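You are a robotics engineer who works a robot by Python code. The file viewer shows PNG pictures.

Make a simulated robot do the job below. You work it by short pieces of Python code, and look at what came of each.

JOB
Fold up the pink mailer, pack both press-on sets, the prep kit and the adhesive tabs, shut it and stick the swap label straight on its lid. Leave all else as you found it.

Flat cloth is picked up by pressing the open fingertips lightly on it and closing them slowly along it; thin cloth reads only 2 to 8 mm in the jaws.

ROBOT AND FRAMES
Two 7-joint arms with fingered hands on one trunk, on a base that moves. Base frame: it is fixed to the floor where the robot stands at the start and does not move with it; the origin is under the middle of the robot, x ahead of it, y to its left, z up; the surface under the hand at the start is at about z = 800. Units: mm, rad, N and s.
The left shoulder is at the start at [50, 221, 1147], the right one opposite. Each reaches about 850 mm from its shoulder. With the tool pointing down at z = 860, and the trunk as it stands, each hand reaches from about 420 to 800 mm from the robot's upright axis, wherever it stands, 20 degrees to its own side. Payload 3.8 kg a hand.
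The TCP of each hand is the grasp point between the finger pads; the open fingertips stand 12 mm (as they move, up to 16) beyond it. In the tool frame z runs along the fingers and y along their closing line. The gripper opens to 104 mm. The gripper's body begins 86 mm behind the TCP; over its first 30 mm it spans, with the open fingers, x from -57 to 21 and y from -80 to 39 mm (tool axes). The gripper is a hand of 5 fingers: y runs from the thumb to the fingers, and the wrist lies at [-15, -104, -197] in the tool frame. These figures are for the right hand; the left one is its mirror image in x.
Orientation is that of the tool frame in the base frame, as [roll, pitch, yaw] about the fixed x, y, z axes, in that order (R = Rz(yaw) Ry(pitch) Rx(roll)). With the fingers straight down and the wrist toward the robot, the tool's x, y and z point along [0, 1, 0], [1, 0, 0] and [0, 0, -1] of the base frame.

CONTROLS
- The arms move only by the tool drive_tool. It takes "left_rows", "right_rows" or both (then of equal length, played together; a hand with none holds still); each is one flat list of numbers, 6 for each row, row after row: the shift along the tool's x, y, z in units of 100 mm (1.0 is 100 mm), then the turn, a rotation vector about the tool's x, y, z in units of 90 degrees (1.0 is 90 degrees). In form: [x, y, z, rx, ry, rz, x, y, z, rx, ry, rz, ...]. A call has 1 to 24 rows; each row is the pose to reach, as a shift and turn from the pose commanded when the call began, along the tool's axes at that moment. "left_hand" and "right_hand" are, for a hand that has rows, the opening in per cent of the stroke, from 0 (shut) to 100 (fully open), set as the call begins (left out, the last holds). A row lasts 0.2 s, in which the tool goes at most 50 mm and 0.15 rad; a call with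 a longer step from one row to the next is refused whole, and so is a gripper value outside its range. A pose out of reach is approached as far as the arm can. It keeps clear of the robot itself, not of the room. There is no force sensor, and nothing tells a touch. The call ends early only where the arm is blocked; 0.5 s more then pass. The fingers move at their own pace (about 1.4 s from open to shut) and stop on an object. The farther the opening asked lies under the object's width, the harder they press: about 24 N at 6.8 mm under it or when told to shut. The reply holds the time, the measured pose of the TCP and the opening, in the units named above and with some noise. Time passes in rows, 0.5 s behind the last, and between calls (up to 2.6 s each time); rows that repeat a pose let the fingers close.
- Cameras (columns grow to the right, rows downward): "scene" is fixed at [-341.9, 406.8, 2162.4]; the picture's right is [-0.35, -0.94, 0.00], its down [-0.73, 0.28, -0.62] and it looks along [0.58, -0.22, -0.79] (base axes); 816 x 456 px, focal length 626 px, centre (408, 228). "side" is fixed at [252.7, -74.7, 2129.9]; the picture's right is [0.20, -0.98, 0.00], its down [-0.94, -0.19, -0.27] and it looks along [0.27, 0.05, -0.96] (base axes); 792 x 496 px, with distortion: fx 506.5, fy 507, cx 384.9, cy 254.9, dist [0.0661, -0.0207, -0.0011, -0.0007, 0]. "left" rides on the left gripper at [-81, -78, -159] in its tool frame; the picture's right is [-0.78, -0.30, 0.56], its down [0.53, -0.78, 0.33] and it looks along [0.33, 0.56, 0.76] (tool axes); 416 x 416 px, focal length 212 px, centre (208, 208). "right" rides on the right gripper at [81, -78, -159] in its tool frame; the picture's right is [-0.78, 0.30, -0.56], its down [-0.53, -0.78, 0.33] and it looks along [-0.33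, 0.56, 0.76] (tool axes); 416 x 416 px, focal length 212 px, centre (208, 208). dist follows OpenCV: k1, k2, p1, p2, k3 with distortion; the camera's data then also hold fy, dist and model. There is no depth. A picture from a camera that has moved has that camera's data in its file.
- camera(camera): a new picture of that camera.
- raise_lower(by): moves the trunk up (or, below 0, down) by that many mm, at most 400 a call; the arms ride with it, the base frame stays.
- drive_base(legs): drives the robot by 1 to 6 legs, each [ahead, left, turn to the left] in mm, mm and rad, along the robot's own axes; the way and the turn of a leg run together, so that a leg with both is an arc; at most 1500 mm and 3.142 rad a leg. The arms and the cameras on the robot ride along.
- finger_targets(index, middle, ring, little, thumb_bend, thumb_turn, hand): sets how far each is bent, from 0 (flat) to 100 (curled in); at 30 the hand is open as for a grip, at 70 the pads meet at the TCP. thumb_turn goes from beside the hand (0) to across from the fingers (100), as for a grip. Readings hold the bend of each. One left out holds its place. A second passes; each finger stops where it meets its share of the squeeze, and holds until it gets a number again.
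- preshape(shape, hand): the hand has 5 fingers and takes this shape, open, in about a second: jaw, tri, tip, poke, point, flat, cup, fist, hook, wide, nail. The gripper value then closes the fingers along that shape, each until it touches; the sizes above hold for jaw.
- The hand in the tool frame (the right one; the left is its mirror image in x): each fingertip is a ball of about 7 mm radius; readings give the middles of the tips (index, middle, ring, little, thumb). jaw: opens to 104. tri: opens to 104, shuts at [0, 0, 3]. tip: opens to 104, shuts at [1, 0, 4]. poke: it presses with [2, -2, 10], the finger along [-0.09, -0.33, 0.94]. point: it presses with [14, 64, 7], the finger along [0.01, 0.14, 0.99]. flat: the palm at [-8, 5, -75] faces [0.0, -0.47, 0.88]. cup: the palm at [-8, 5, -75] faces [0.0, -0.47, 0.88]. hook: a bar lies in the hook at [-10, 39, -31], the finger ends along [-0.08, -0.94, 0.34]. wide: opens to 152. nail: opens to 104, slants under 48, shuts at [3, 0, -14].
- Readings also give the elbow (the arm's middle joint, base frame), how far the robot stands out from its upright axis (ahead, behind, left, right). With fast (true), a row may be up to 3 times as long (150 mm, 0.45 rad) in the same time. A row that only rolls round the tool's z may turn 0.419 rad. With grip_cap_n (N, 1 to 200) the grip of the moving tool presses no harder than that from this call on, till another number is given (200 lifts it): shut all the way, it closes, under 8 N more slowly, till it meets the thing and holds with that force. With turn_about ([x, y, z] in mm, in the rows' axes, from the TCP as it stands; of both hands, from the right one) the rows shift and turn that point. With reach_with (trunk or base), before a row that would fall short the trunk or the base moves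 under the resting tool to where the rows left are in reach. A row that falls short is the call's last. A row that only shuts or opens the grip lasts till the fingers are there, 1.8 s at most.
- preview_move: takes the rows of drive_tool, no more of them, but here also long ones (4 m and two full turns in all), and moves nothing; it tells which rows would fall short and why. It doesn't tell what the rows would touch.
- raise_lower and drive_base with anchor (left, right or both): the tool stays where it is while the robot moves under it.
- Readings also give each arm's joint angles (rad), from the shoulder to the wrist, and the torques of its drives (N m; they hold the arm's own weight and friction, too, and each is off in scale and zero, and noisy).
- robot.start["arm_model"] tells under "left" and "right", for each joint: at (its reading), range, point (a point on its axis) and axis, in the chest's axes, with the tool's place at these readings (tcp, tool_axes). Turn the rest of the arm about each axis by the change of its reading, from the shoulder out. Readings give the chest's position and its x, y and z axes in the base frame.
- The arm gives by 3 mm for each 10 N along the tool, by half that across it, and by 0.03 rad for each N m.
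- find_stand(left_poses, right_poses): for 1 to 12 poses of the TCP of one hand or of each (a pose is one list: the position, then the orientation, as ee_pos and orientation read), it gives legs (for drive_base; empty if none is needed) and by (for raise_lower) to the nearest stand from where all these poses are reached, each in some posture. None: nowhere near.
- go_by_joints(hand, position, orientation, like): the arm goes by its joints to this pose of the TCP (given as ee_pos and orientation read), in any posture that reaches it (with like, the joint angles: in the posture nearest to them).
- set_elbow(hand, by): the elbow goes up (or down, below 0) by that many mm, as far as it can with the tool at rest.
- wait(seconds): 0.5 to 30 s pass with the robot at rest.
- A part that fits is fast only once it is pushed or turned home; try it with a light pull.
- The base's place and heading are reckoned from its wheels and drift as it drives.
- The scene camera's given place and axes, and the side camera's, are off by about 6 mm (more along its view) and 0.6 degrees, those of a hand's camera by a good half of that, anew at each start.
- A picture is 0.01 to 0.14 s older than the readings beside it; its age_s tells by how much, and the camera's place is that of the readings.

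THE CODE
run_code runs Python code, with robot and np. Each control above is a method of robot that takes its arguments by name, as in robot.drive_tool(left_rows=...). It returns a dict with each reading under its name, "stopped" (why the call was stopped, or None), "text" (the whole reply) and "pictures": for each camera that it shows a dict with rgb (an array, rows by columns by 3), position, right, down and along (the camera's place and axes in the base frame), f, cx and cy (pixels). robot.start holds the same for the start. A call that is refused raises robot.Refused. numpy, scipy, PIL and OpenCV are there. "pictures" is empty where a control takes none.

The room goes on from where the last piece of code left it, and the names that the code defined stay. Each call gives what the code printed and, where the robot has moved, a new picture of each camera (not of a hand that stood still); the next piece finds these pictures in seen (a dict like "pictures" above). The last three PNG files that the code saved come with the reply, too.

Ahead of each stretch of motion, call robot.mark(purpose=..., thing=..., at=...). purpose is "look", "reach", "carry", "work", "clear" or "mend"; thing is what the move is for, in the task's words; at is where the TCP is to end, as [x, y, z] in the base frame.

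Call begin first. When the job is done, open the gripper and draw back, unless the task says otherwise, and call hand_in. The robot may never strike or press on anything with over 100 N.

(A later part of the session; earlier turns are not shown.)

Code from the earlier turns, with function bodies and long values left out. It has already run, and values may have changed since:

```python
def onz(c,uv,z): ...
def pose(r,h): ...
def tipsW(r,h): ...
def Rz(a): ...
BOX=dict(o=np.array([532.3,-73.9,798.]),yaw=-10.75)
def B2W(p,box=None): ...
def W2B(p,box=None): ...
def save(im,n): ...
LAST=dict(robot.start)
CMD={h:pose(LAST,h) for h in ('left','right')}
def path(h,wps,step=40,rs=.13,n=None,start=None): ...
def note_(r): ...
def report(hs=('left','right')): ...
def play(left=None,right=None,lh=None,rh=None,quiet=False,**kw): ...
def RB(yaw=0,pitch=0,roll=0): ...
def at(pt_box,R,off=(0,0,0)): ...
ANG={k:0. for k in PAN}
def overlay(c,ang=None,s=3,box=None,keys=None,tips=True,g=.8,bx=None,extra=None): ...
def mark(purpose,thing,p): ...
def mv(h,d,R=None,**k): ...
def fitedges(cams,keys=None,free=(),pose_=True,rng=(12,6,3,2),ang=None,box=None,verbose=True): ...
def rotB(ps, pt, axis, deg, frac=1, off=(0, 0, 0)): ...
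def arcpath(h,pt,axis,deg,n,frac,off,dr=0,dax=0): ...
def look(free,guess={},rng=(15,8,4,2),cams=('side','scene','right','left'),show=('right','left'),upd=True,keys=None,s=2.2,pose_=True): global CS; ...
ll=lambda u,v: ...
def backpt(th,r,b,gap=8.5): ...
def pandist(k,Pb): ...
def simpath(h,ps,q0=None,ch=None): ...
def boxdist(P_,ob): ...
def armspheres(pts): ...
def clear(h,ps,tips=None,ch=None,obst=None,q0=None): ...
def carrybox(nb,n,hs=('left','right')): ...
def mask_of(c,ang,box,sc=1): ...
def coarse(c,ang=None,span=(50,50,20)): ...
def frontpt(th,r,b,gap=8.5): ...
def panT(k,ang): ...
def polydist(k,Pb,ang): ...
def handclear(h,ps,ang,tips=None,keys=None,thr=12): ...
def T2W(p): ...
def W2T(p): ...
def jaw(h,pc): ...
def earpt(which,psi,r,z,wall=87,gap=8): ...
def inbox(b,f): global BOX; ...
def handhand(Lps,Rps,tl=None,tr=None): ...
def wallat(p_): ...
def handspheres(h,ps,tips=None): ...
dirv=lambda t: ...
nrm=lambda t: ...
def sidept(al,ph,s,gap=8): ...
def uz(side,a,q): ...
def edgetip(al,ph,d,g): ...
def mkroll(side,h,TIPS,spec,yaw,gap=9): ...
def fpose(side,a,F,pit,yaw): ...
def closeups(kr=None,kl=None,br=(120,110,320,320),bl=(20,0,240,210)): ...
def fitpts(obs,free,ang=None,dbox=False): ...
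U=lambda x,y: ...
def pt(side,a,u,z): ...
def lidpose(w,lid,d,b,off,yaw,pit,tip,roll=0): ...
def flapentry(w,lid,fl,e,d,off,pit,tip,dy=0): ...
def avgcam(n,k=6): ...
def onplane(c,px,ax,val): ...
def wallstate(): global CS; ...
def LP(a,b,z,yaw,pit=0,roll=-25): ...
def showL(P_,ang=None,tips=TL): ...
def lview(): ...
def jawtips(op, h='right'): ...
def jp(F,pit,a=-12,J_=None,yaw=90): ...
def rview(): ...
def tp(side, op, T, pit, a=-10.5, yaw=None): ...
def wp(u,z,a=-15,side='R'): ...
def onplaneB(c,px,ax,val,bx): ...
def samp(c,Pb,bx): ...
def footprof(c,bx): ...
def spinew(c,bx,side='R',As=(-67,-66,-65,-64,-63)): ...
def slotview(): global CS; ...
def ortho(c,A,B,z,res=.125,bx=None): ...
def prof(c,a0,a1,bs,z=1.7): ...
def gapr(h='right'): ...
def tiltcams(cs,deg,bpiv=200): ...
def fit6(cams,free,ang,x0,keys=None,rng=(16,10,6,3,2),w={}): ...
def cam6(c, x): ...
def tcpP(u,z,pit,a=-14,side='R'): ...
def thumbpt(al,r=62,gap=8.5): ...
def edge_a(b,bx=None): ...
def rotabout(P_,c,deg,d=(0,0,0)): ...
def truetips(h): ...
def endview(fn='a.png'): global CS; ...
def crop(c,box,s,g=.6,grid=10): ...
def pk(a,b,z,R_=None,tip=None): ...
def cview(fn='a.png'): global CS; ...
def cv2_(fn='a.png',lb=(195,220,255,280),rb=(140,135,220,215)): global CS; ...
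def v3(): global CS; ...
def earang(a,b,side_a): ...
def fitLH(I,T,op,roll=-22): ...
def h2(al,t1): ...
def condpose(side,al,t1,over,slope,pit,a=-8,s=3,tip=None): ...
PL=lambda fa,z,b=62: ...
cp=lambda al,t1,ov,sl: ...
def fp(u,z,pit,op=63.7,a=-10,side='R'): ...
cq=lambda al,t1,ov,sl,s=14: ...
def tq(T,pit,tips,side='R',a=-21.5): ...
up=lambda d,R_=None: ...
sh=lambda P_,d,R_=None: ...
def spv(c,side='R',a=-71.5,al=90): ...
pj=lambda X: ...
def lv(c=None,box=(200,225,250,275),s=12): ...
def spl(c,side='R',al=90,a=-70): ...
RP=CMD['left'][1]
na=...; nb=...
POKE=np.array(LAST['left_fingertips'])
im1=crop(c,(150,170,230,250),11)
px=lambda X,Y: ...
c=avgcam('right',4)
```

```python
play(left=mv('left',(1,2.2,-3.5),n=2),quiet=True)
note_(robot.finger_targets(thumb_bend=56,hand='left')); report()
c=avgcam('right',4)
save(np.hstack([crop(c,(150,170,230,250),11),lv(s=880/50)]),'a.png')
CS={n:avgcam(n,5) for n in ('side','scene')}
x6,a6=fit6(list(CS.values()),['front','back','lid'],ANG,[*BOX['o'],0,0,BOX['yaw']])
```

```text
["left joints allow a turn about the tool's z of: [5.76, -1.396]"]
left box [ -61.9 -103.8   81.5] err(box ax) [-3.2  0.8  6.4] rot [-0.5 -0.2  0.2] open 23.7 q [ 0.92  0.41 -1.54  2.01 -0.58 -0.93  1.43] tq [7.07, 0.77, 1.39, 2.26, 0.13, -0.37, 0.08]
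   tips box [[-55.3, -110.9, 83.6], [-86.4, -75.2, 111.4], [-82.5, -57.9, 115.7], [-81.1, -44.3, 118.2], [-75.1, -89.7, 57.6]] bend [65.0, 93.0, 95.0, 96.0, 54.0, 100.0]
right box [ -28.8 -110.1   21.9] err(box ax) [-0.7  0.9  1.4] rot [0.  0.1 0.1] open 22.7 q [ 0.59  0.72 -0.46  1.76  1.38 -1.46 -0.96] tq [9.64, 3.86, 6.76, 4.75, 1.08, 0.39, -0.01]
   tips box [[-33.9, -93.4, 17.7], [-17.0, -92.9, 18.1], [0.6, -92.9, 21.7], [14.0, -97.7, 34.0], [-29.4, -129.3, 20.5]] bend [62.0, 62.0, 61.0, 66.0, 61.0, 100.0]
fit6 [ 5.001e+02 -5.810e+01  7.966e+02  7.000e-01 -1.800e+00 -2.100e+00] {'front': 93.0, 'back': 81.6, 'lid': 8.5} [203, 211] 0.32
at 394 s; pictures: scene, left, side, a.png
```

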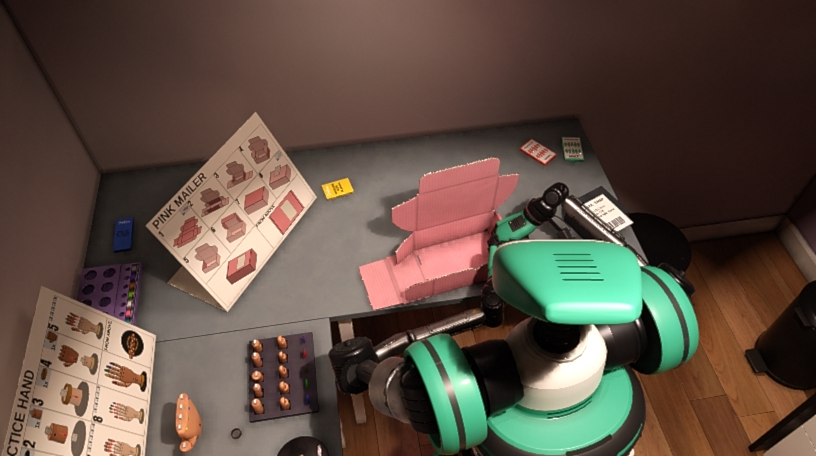

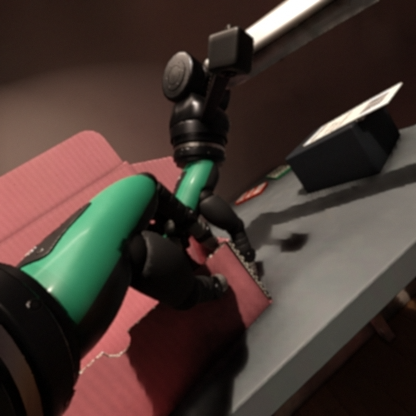

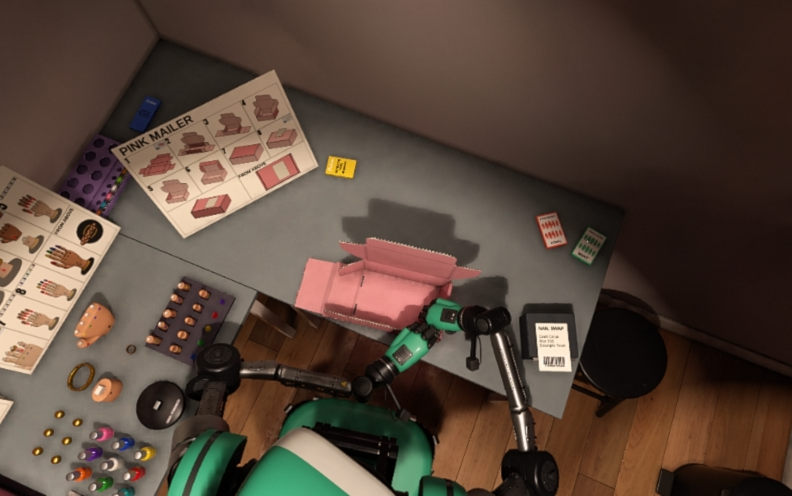

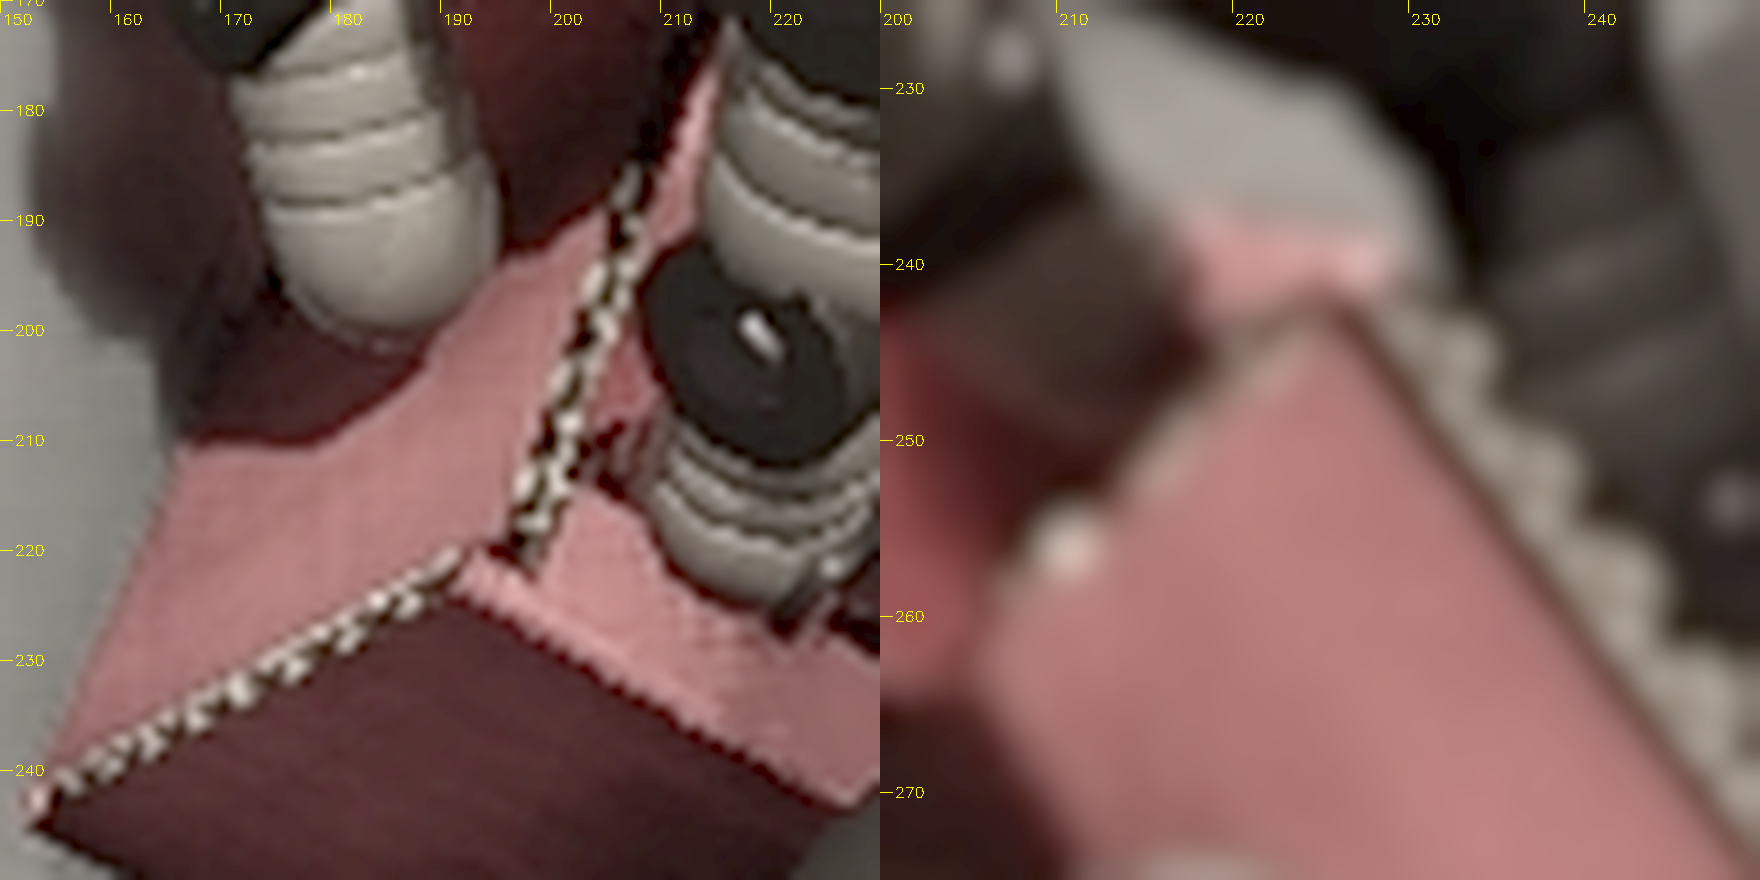

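```python
note_(robot.finger_targets(thumb_bend=51,hand='left'))
def st(tag=''):
    p,R=pose(LAST,'left'); print(tag,'Ltip',W2B(tipsW(LAST,'left'))[0].round(1),'TCPz',W2B(p)[2].round(1),'err',((p-CMD['left'][0])@Rz(BOX['yaw'])).round(1),'| R',W2B(tipsW(LAST,'right'))[:,1].round(1),'err',((pose(LAST,'right')[0]-CMD['right'][0])@Rz(BOX['yaw'])).round(1),'open',LAST['right_opening'])
st('thumb'); ims=[lv(s=12)]
mark('work','pink mailer (right inner wall into its slots)',mv('right',(0,-6,-2))[-1])
play(right=mv('right',(0,-2.3,-1),n=2),rh=11.5,quiet=True); st('11.5'); ims.append(lv(s=12))
play(left=mv('left',(0.5,0,-3.5),n=2),quiet=True); st('press'); ims.append(lv(s=12))
save(np.hstack(ims),'a.png'); save(crop(avgcam('right',4),(130,170,250,290),7.5),'b.png')
```

```text
thumb Ltip [ -53.6 -111.9   82.7] TCPz 79.6 err [-2.   0.7  4.5] | R [ -93.6  -93.1  -93.1  -97.9 -129.1] err [-0.7  0.7  0.5] open 21.8
["right joints allow a turn about the tool's z of: [1.571, -2.443]"]
11.5 Ltip [ -53.5 -111.4   82.7] TCPz 79.6 err [-1.9  1.2  4.5] | R [-101.  -100.4 -101.6 -102.  -126.9] err [0.3 0.1 0.5] open 18.2
["left joints allow a turn about the tool's z of: [5.76, -1.396]"]
press Ltip [ -53.3 -112.5   81.2] TCPz 78.6 err [-3.2 -0.9  7. ] | R [ -98.3  -98.  -100.9 -102.1 -129.1] err [0.3 0.1 2.1] open 17.8
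at 398 s; pictures: scene, right, left, side, a.png, b.png
```

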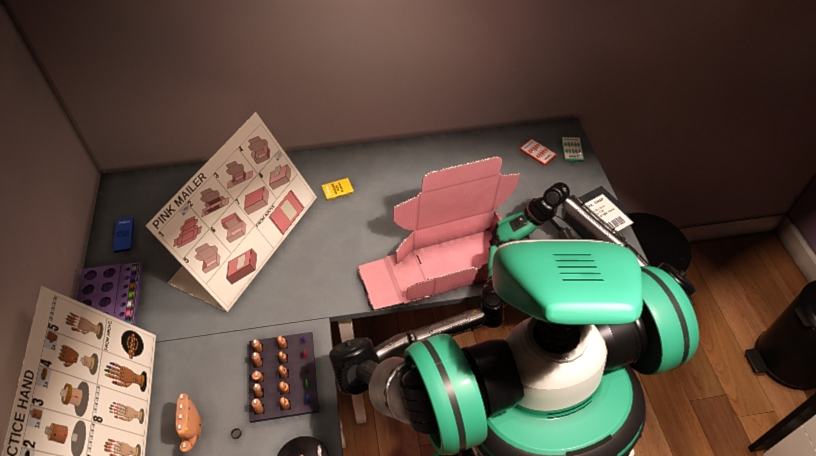

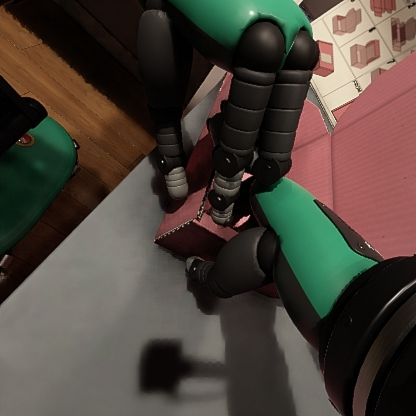

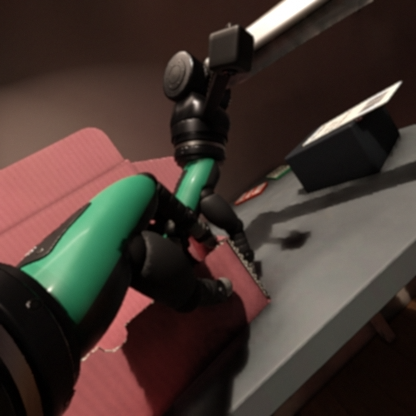

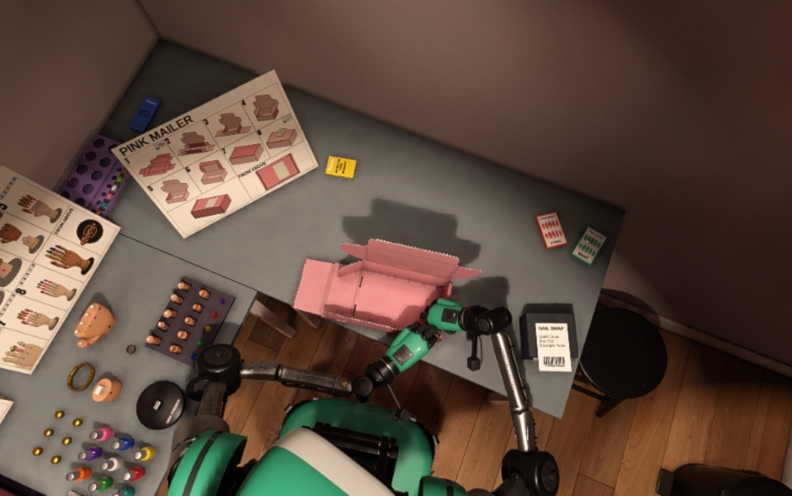

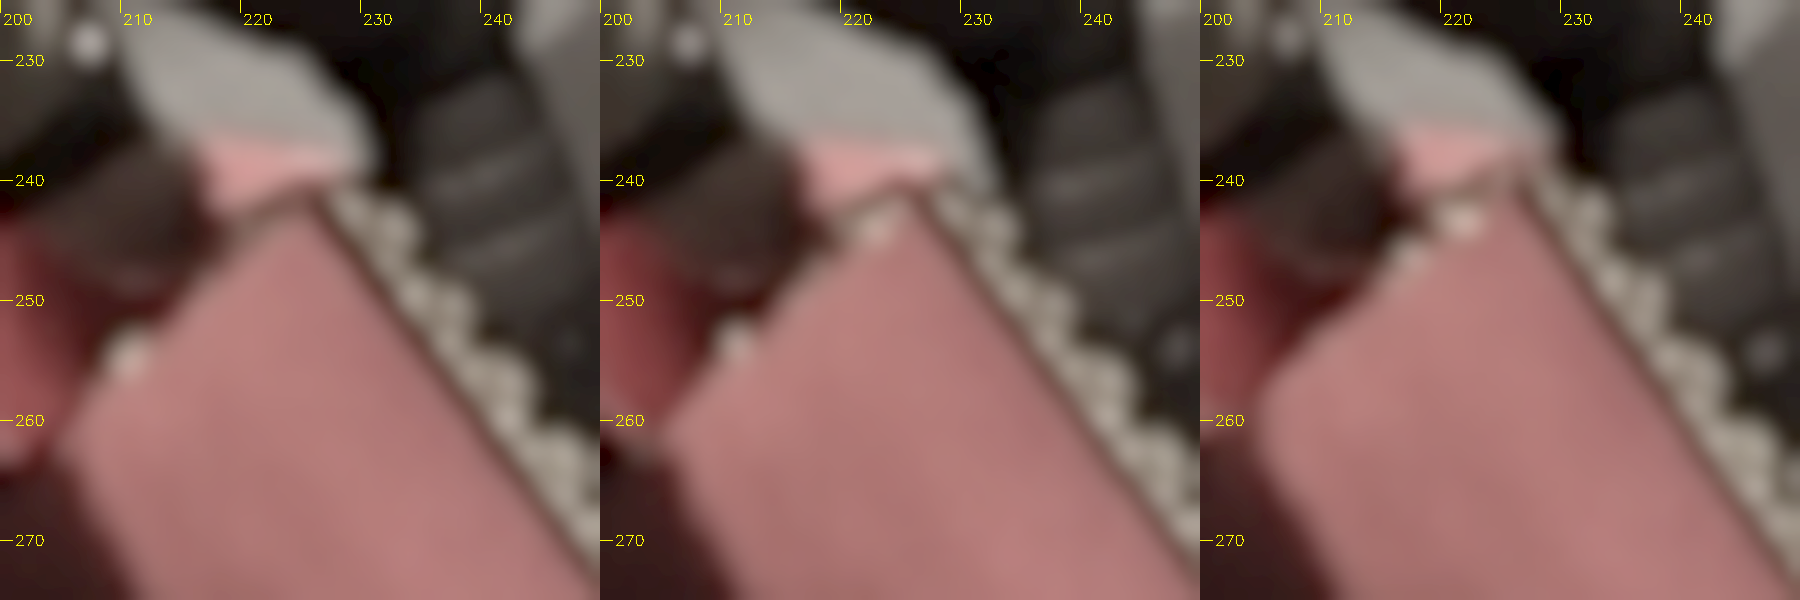

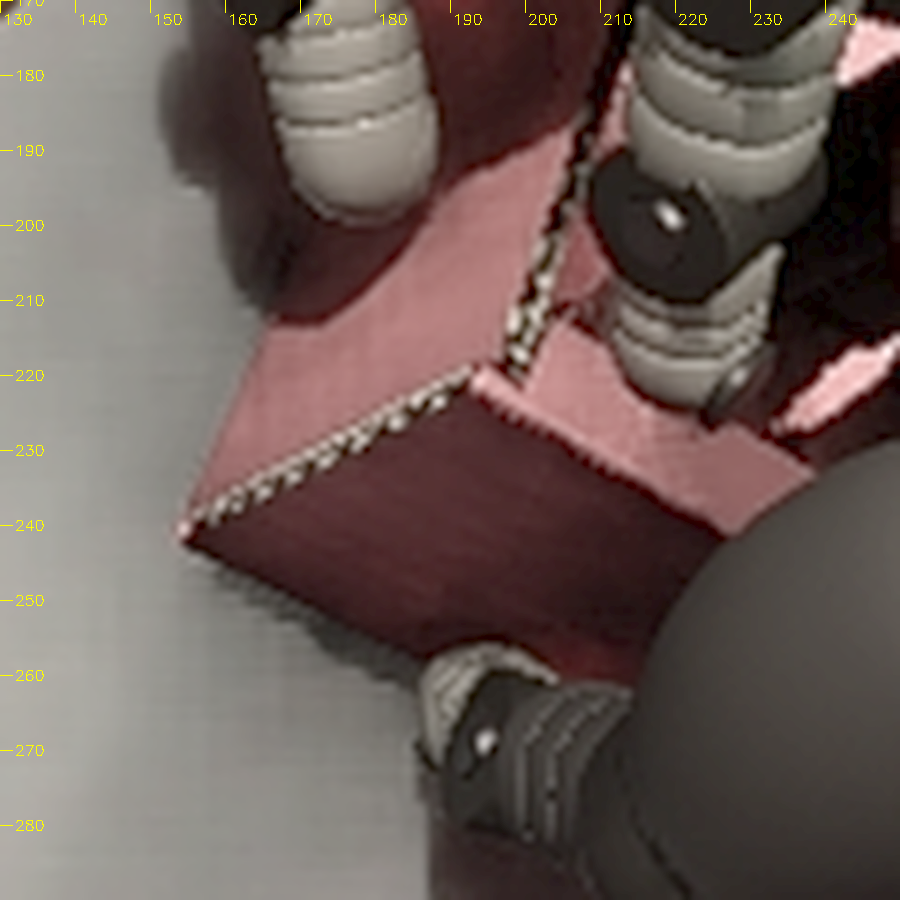

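```python
play(left=mv('left',(0.5,0.3,-2.5),n=2),quiet=True); st('press'); ims=[lv(s=9)]
for v,d in ((8.6,-1.8),(6.5,-1.3),(4.4,-.6),(2.2,0)):
    play(right=mv('right',(0,d,0),n=2),rh=v,quiet=True); st(v); ims.append(lv(s=9))
save(np.vstack([np.hstack(ims[:3]),np.hstack(ims[3:]+[ims[-1]*0])]),'a.png'); save(crop(avgcam('right',4),(130,170,250,290),7.5),'b.png')
```

```text
["left joints allow a turn about the tool's z of: [5.76, -1.396]"]
press Ltip [ -52.2 -113.    81.9] TCPz 78.2 err [-2.6 -0.   9.1] | R [ -97.9  -97.1 -100.8 -102.4 -129.4] err [0.1 0.6 1.8] open 18.8
["right joints allow a turn about the tool's z of: [1.745, -2.443]"]
8.6 Ltip [ -52.2 -113.1   82. ] TCPz 78.3 err [-2.6 -0.1  9.2] | R [-103.4 -102.3 -104.2 -104.7 -127.8] err [0.3 0.3 1.2] open 13.1
["right joints allow a turn about the tool's z of: [1.745, -2.443]"]
6.5 Ltip [ -52.2 -113.    82. ] TCPz 78.3 err [-2.6 -0.   9.2] | R [-103.2 -104.3 -104.2 -105.6 -128.1] err [0.3 1.3 1.2] open 11.6
["right joints allow a turn about the tool's z of: [1.745, -2.443]"]
4.4 Ltip [ -52.2 -113.2   82. ] TCPz 78.3 err [-2.6 -0.2  9.2] | R [-107.5 -106.5 -106.5 -106.7 -127.1] err [-0.3  0.4  0.7] open 9.5
["right joints allow a turn about the tool's z of: [1.745, -2.443]"]
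2.2 Ltip [ -51.9 -113.1   81.8] TCPz 78.1 err [-2.3 -0.1  9. ] | R [-109.6 -107.4 -107.2 -108.2 -127.2] err [-0.4  0.2  0.6] open 7.7
at 402 s; pictures: scene, right, side, a.png, b.png
```

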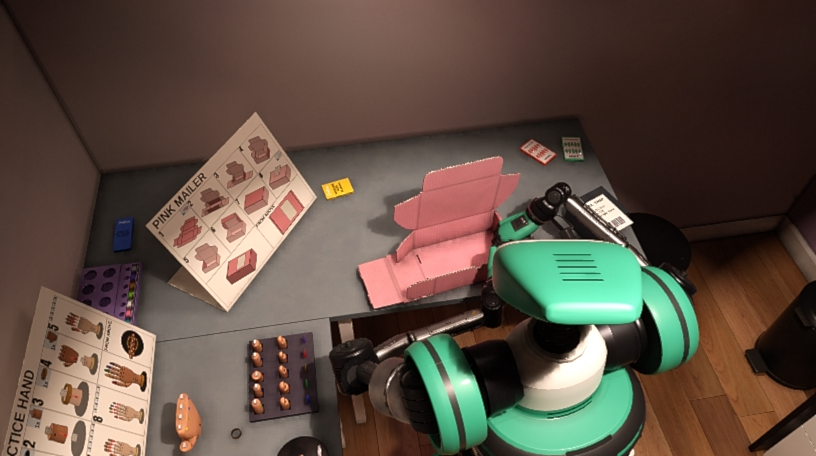

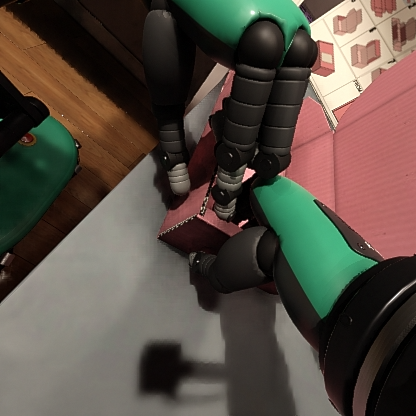

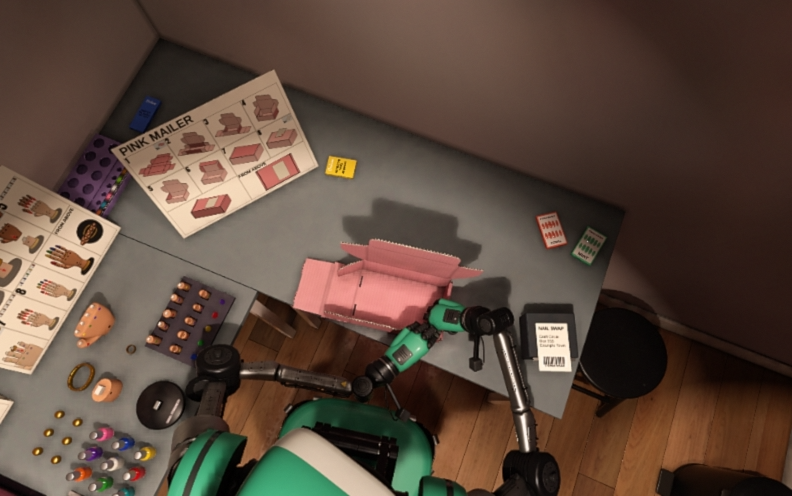

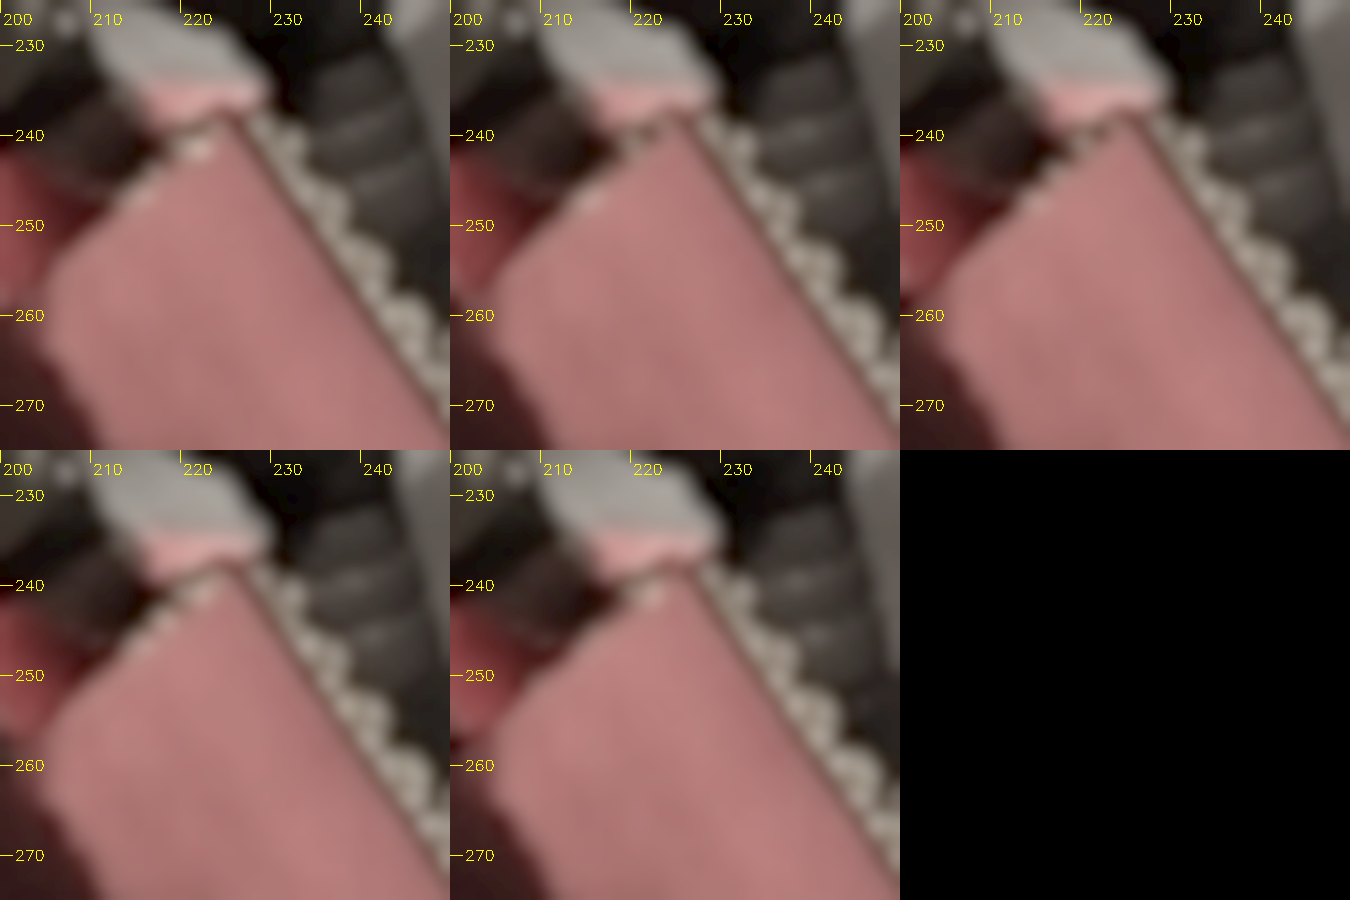

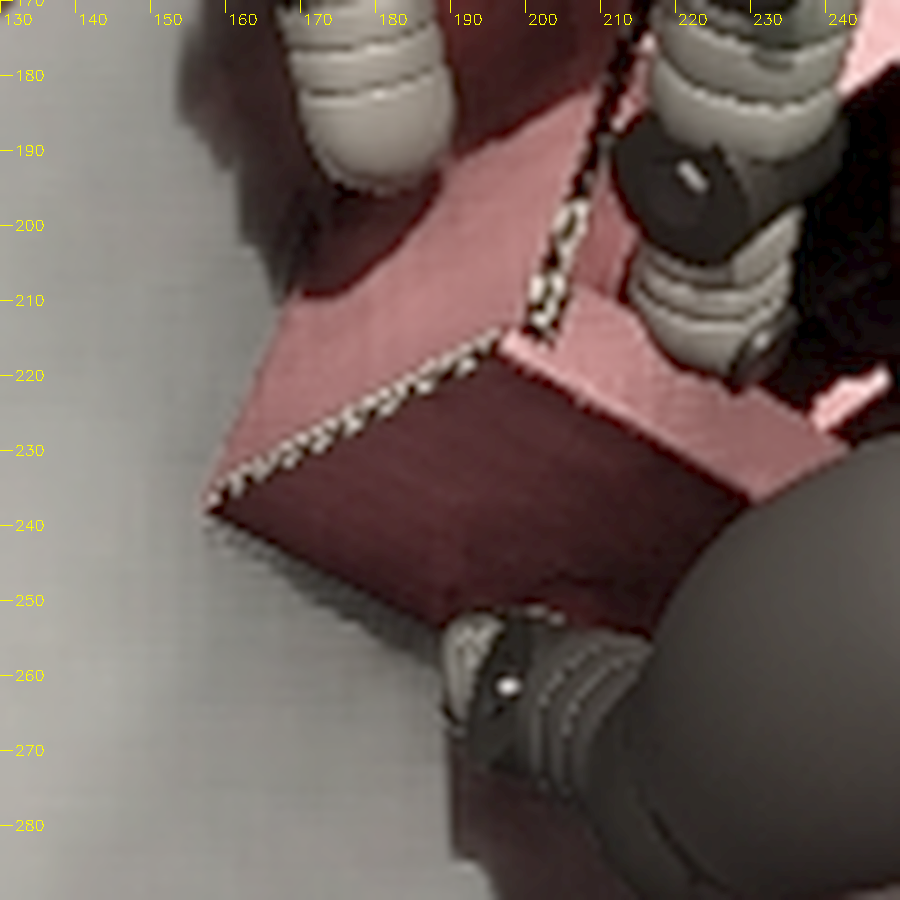

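```python
play(right=mv('right',(0,2,1),n=2),rh=8,quiet=True); st(8)
play(right=mv('right',(0,8,4),n=3),rh=22,quiet=True); st(22)
CS={n:avgcam(n,10) for n in ('side','scene')}; CS['right']=avgcam('right',5); CS['left']=avgcam('left',5)
x6,a6=fit6([CS['side'],CS['scene']],['front','back','lid'],{**ANG,'front':92},[*BOX['o'],0,0,BOX['yaw']])
save(np.hstack([crop(CS['side'],(415,270,465,320),16,g=.45),crop(CS['left'],(170,200,270,300),8,g=.45)]),'a.png'); save(crop(CS['right'],(130,130,330,330),4.5,g=.45),'b.png')
```

```text
["right joints allow a turn about the tool's z of: [1.745, -2.443]"]
8 Ltip [ -51.1 -112.6   81.5] TCPz 77.8 err [-1.5  0.4  8.7] | R [-102.9 -101.7 -102.2 -102.1 -127.3] err [-0.8  1.9  1.3] open 13.2
["right joints allow a turn about the tool's z of: [2.618, -2.443]"]
22 Ltip [ -51.1 -112.5   81.5] TCPz 77.8 err [-1.5  0.5  8.7] | R [ -83.4  -84.   -85.   -82.7 -131.8] err [ 0.5  0.1 -0.7] open 33.6
fit6 [500.1 -56.4 801.4   2.7  -1.7  -0.9] {'front': 91.8, 'back': 82.7, 'lid': 7.7} [190, 210] 0.31
at 404 s; pictures: scene, right, side, a.png, b.png
```

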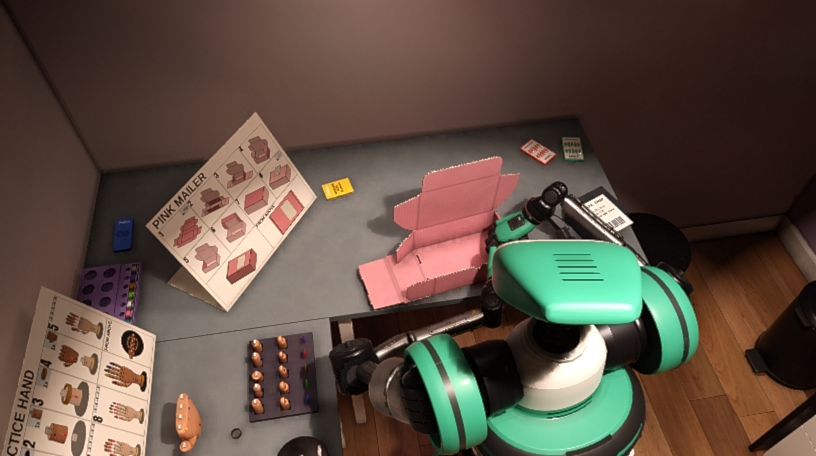

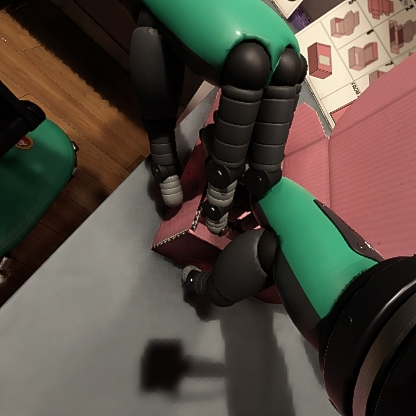

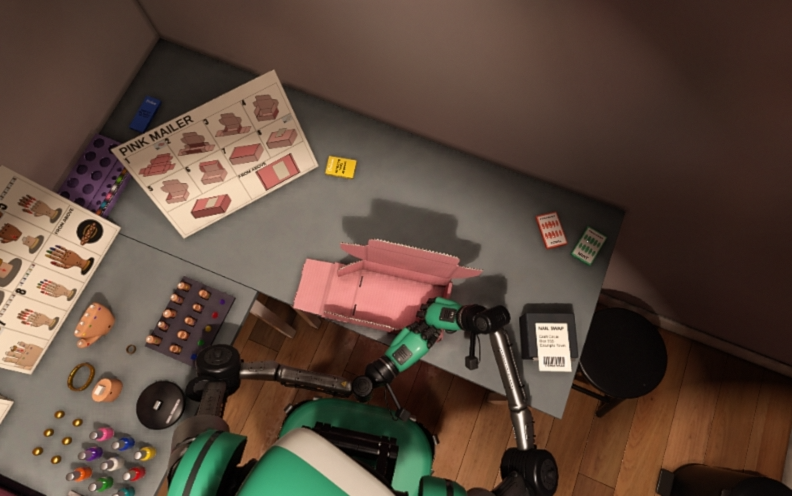

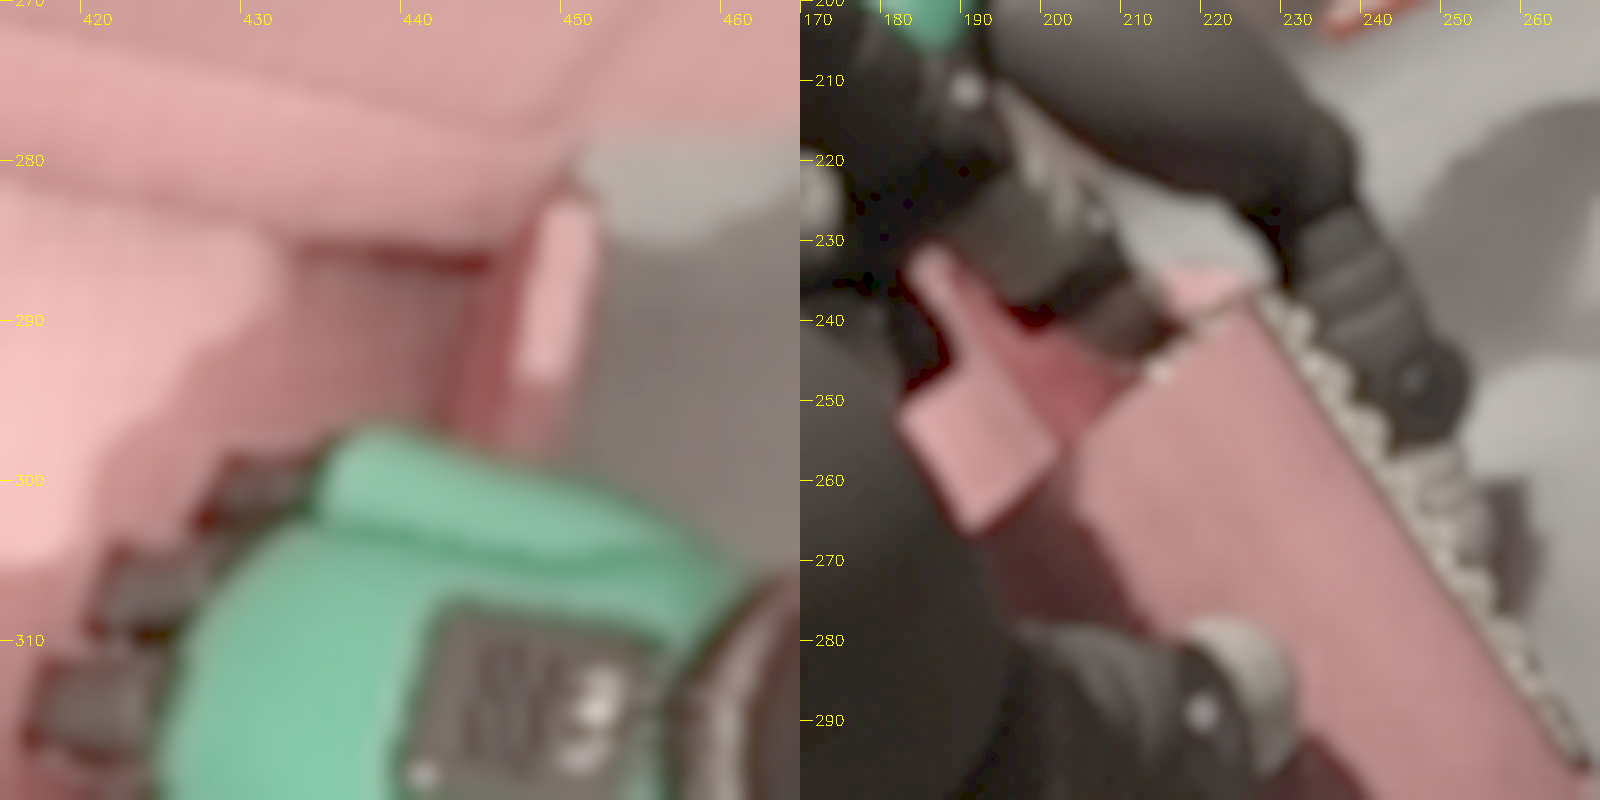

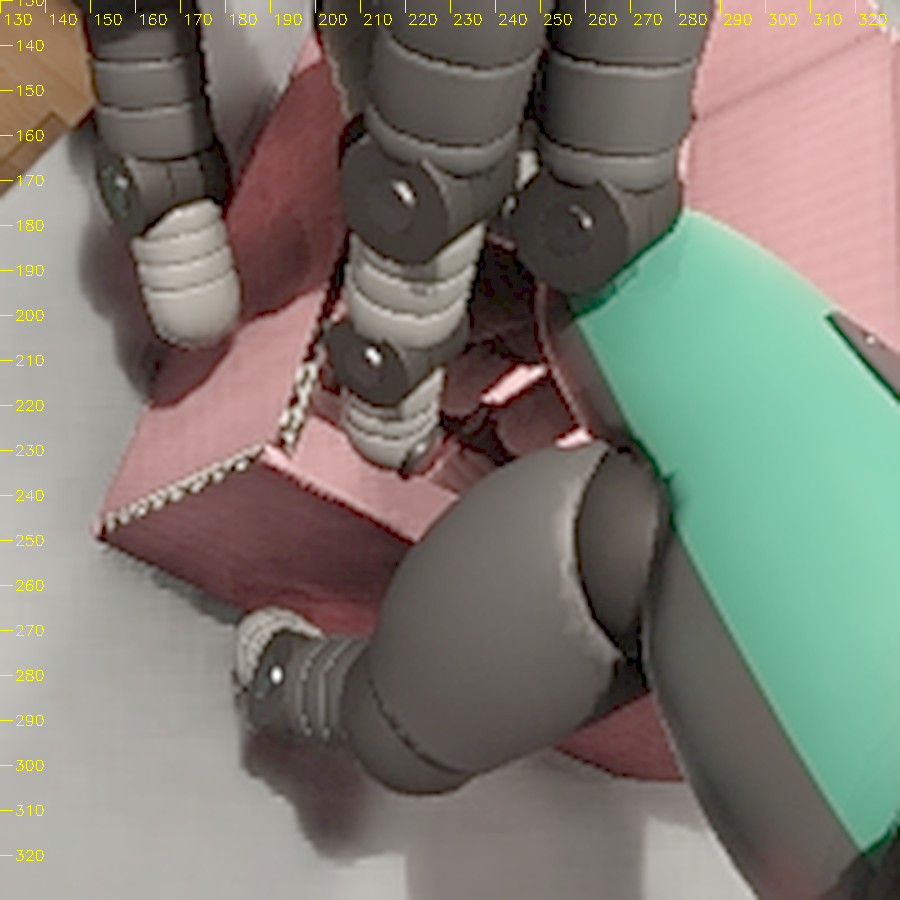

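```python
ims=[];ims2=[]
mark('clear','pink mailer (top of the right wall)',pk(-66,-105,95))
for k,d in enumerate([(-.7,.3,3.5),(-.7,.3,3.5),(-.7,0.3,3.5),(-1,0,4)]):
    play(left=mv('left',d,n=3),quiet=True); st(k)
    ims.append(crop(avgcam('left',4),(180,215,250,285),6.4)); ims2.append(crop(avgcam('side',8),(425,270,465,310),11.2,g=.45))
save(np.vstack([np.hstack(ims),np.hstack(ims2)]),'a.png')
```

```text
["left joints allow a turn about the tool's z of: [5.76, -1.396]"]
0 Ltip [ -51.  -111.9   80.4] TCPz 76.8 err [-0.8  0.8  4.2] | R [ -83.3  -83.9  -84.9  -82.6 -131.7] err [ 0.7  0.2 -0.6] open 33.3
["left joints allow a turn about the tool's z of: [5.76, -1.396]"]
1 Ltip [ -52.2 -110.7   80.8] TCPz 78.4 err [-0.4  0.8  2.3] | R [ -83.6  -84.2  -85.2  -83.  -132. ] err [ 0.8 -0.1 -0.7] open 33.3
["left joints allow a turn about the tool's z of: [5.76, -1.396]"]
2 Ltip [ -52.6 -109.    82.5] TCPz 80.2 err [1.1 1.2 0.6] | R [ -83.7  -84.3  -85.3  -83.  -132.1] err [ 0.9 -0.2 -0.9] open 33.3
["left joints allow a turn about the tool's z of: [5.934, -1.396]"]
3 Ltip [ -54.1 -111.7   85.8] TCPz 84.9 err [ 1.4 -1.4  1.3] | R [ -83.8  -84.4  -85.4  -83.1 -132.2] err [ 0.9 -0.3 -1. ] open 33.3
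at 408 s; pictures: scene, left, side, a.png
```

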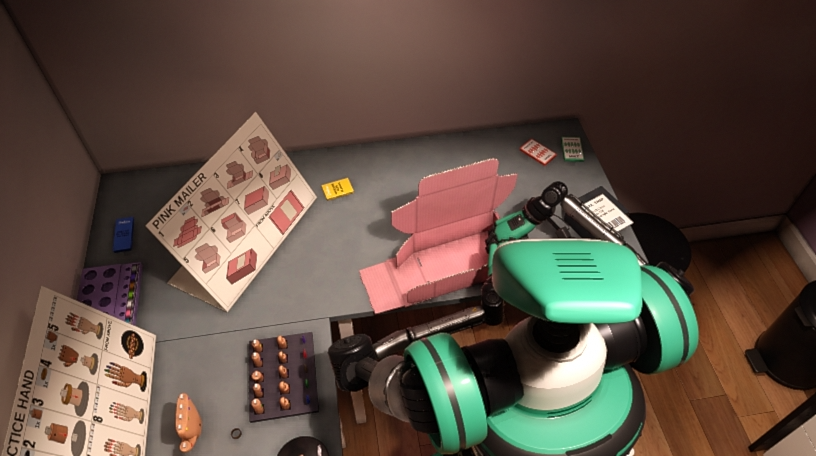

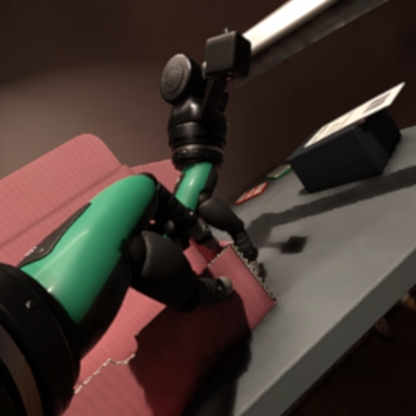

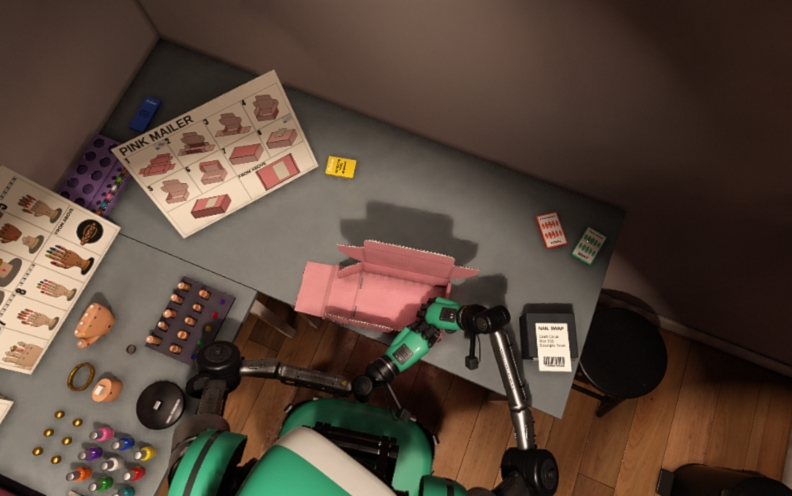

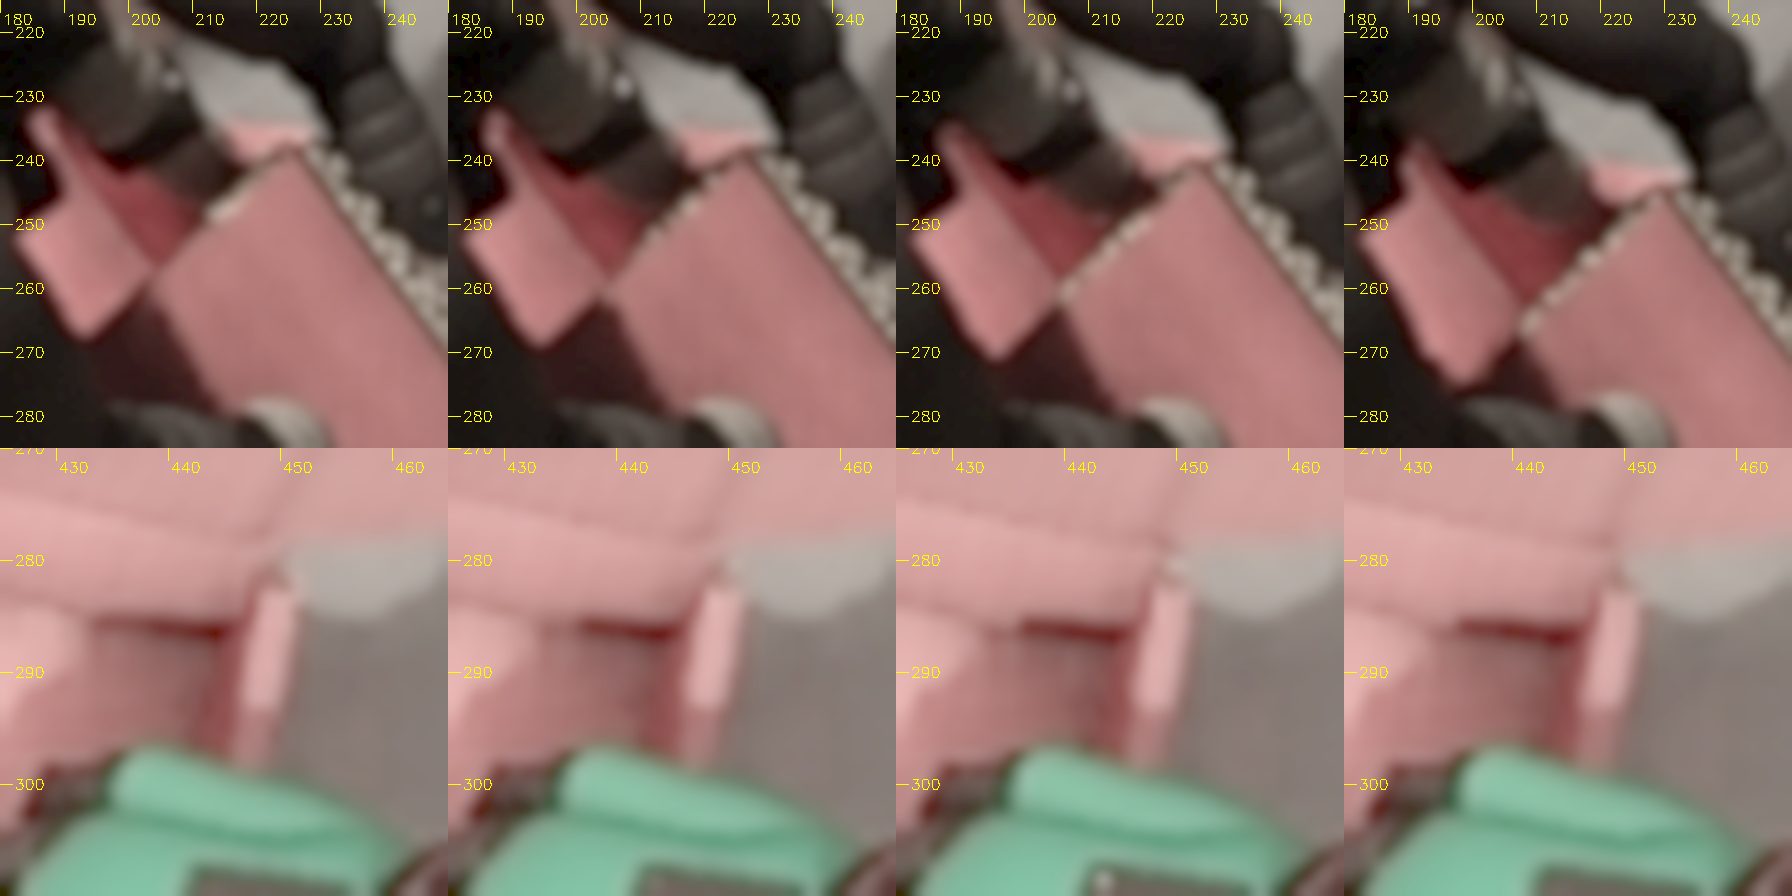

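```python
P0=CMD['left']
L1=path('left',[sh(P0,(-5,0,8))+(8,),sh(P0,(-25,15,42)),at((-85,0,140),RB(-15,22,-5)),at((-70,110,150),RB(0,5,-15))],step=40)
for P_ in L1[:5]: print(handclear('left',P_,{**ANG,'front':92},thr=8))
mark('reach','pink mailer (left ears)',L1[-1])
play(left=L1)
CS={n:avgcam(n,5) for n in ('side','scene','left','right')}
nb,na=fitedges([CS['side'],CS['scene'],CS['left']],free=['front','back','lid','beL','feL','flR','flL','tuck'],rng=(14,10,8,6,4,3,2),ang={**ANG,'front':90,'spR':88,'inR':92,'outR':90})
BOX.update(nb); ANG.update(na)
print('edge a at b=-118,0,118,190,230,265:',[round(edge_a(b,BOX),1) for b in (-118,0,118,190,230,265)]); report(['right'])
save(np.hstack([overlay(CS['left'],s=2.2,g=.7),overlay(CS['right'],s=915/200,box=(100,110,300,310),g=.55,keys=['outR','front'])[:915]]),'a.png')
save(overlay(CS['side'],s=5,box=(270,220,510,390),keys=['inL','outL','front','base']),'b.png')
```

```text
{'front': (0.8, 38), 'spR': (5.9, 18), 'inR': (5.9, 18)}
{}
{}
{}
{}
["left joints allow a turn about the tool's z of: [4.189, -1.571]"]
left box [-67.3 108.  148.8] err(box ax) [ 2.7 -2.  -1.2] rot [-0.3  0.2  0. ] open 24.1 q [ 0.9   0.78 -0.89  2.41  0.58 -1.55  1.3 ] tq [10.58, 2.35, 3.74, 3.62, -0.74, 0.24, 0.32]
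   tips box [[-60.4, 104.5, 145.0], [-75.7, 128.5, 191.5], [-78.2, 146.3, 194.8], [-81.7, 159.4, 197.9], [-99.7, 106.5, 141.7]] bend [66.0, 93.0, 95.0, 96.0, 52.0, 100.0]
fit [499.1 -59.3 798. ] -0.39 {'front': np.float64(89.3), 'back': np.float64(85.0), 'lid': np.float64(7.7), 'beL': np.float64(34.3), 'feL': np.float64(-3.5), 'flR': np.float64(-8.1), 'flL': np.float64(-1.8), 'tuck': np.float64(-1.9)} n [218, 208, 145] med 0.27
edge a at b=-118,0,118,190,230,265: [np.float64(-100.0), np.float64(-100.0), np.float64(-87.9), np.float64(-74.8), np.float64(-67.5), np.float64(-61.1)]
right box [ -36.  -105.5   23.3] err(box ax) [ 0.8 -0.3 -1.2] rot [-0.   0.2  0.1] open 33.3 q [ 0.6   0.71 -0.46  1.76  1.38 -1.46 -0.96] tq [10.83, 4.58, 6.99, 4.52, 0.64, 0.37, -0.02]
   tips box [[-40.1, -81.8, 19.0], [-23.6, -82.7, 19.2], [-6.1, -84.1, 23.1], [8.7, -82.1, 34.7], [-37.6, -130.3, 20.3]] bend [57.0, 57.0, 57.0, 58.0, 57.0, 100.0]
at 411 s; pictures: scene, left, side, a.png, b.png
```

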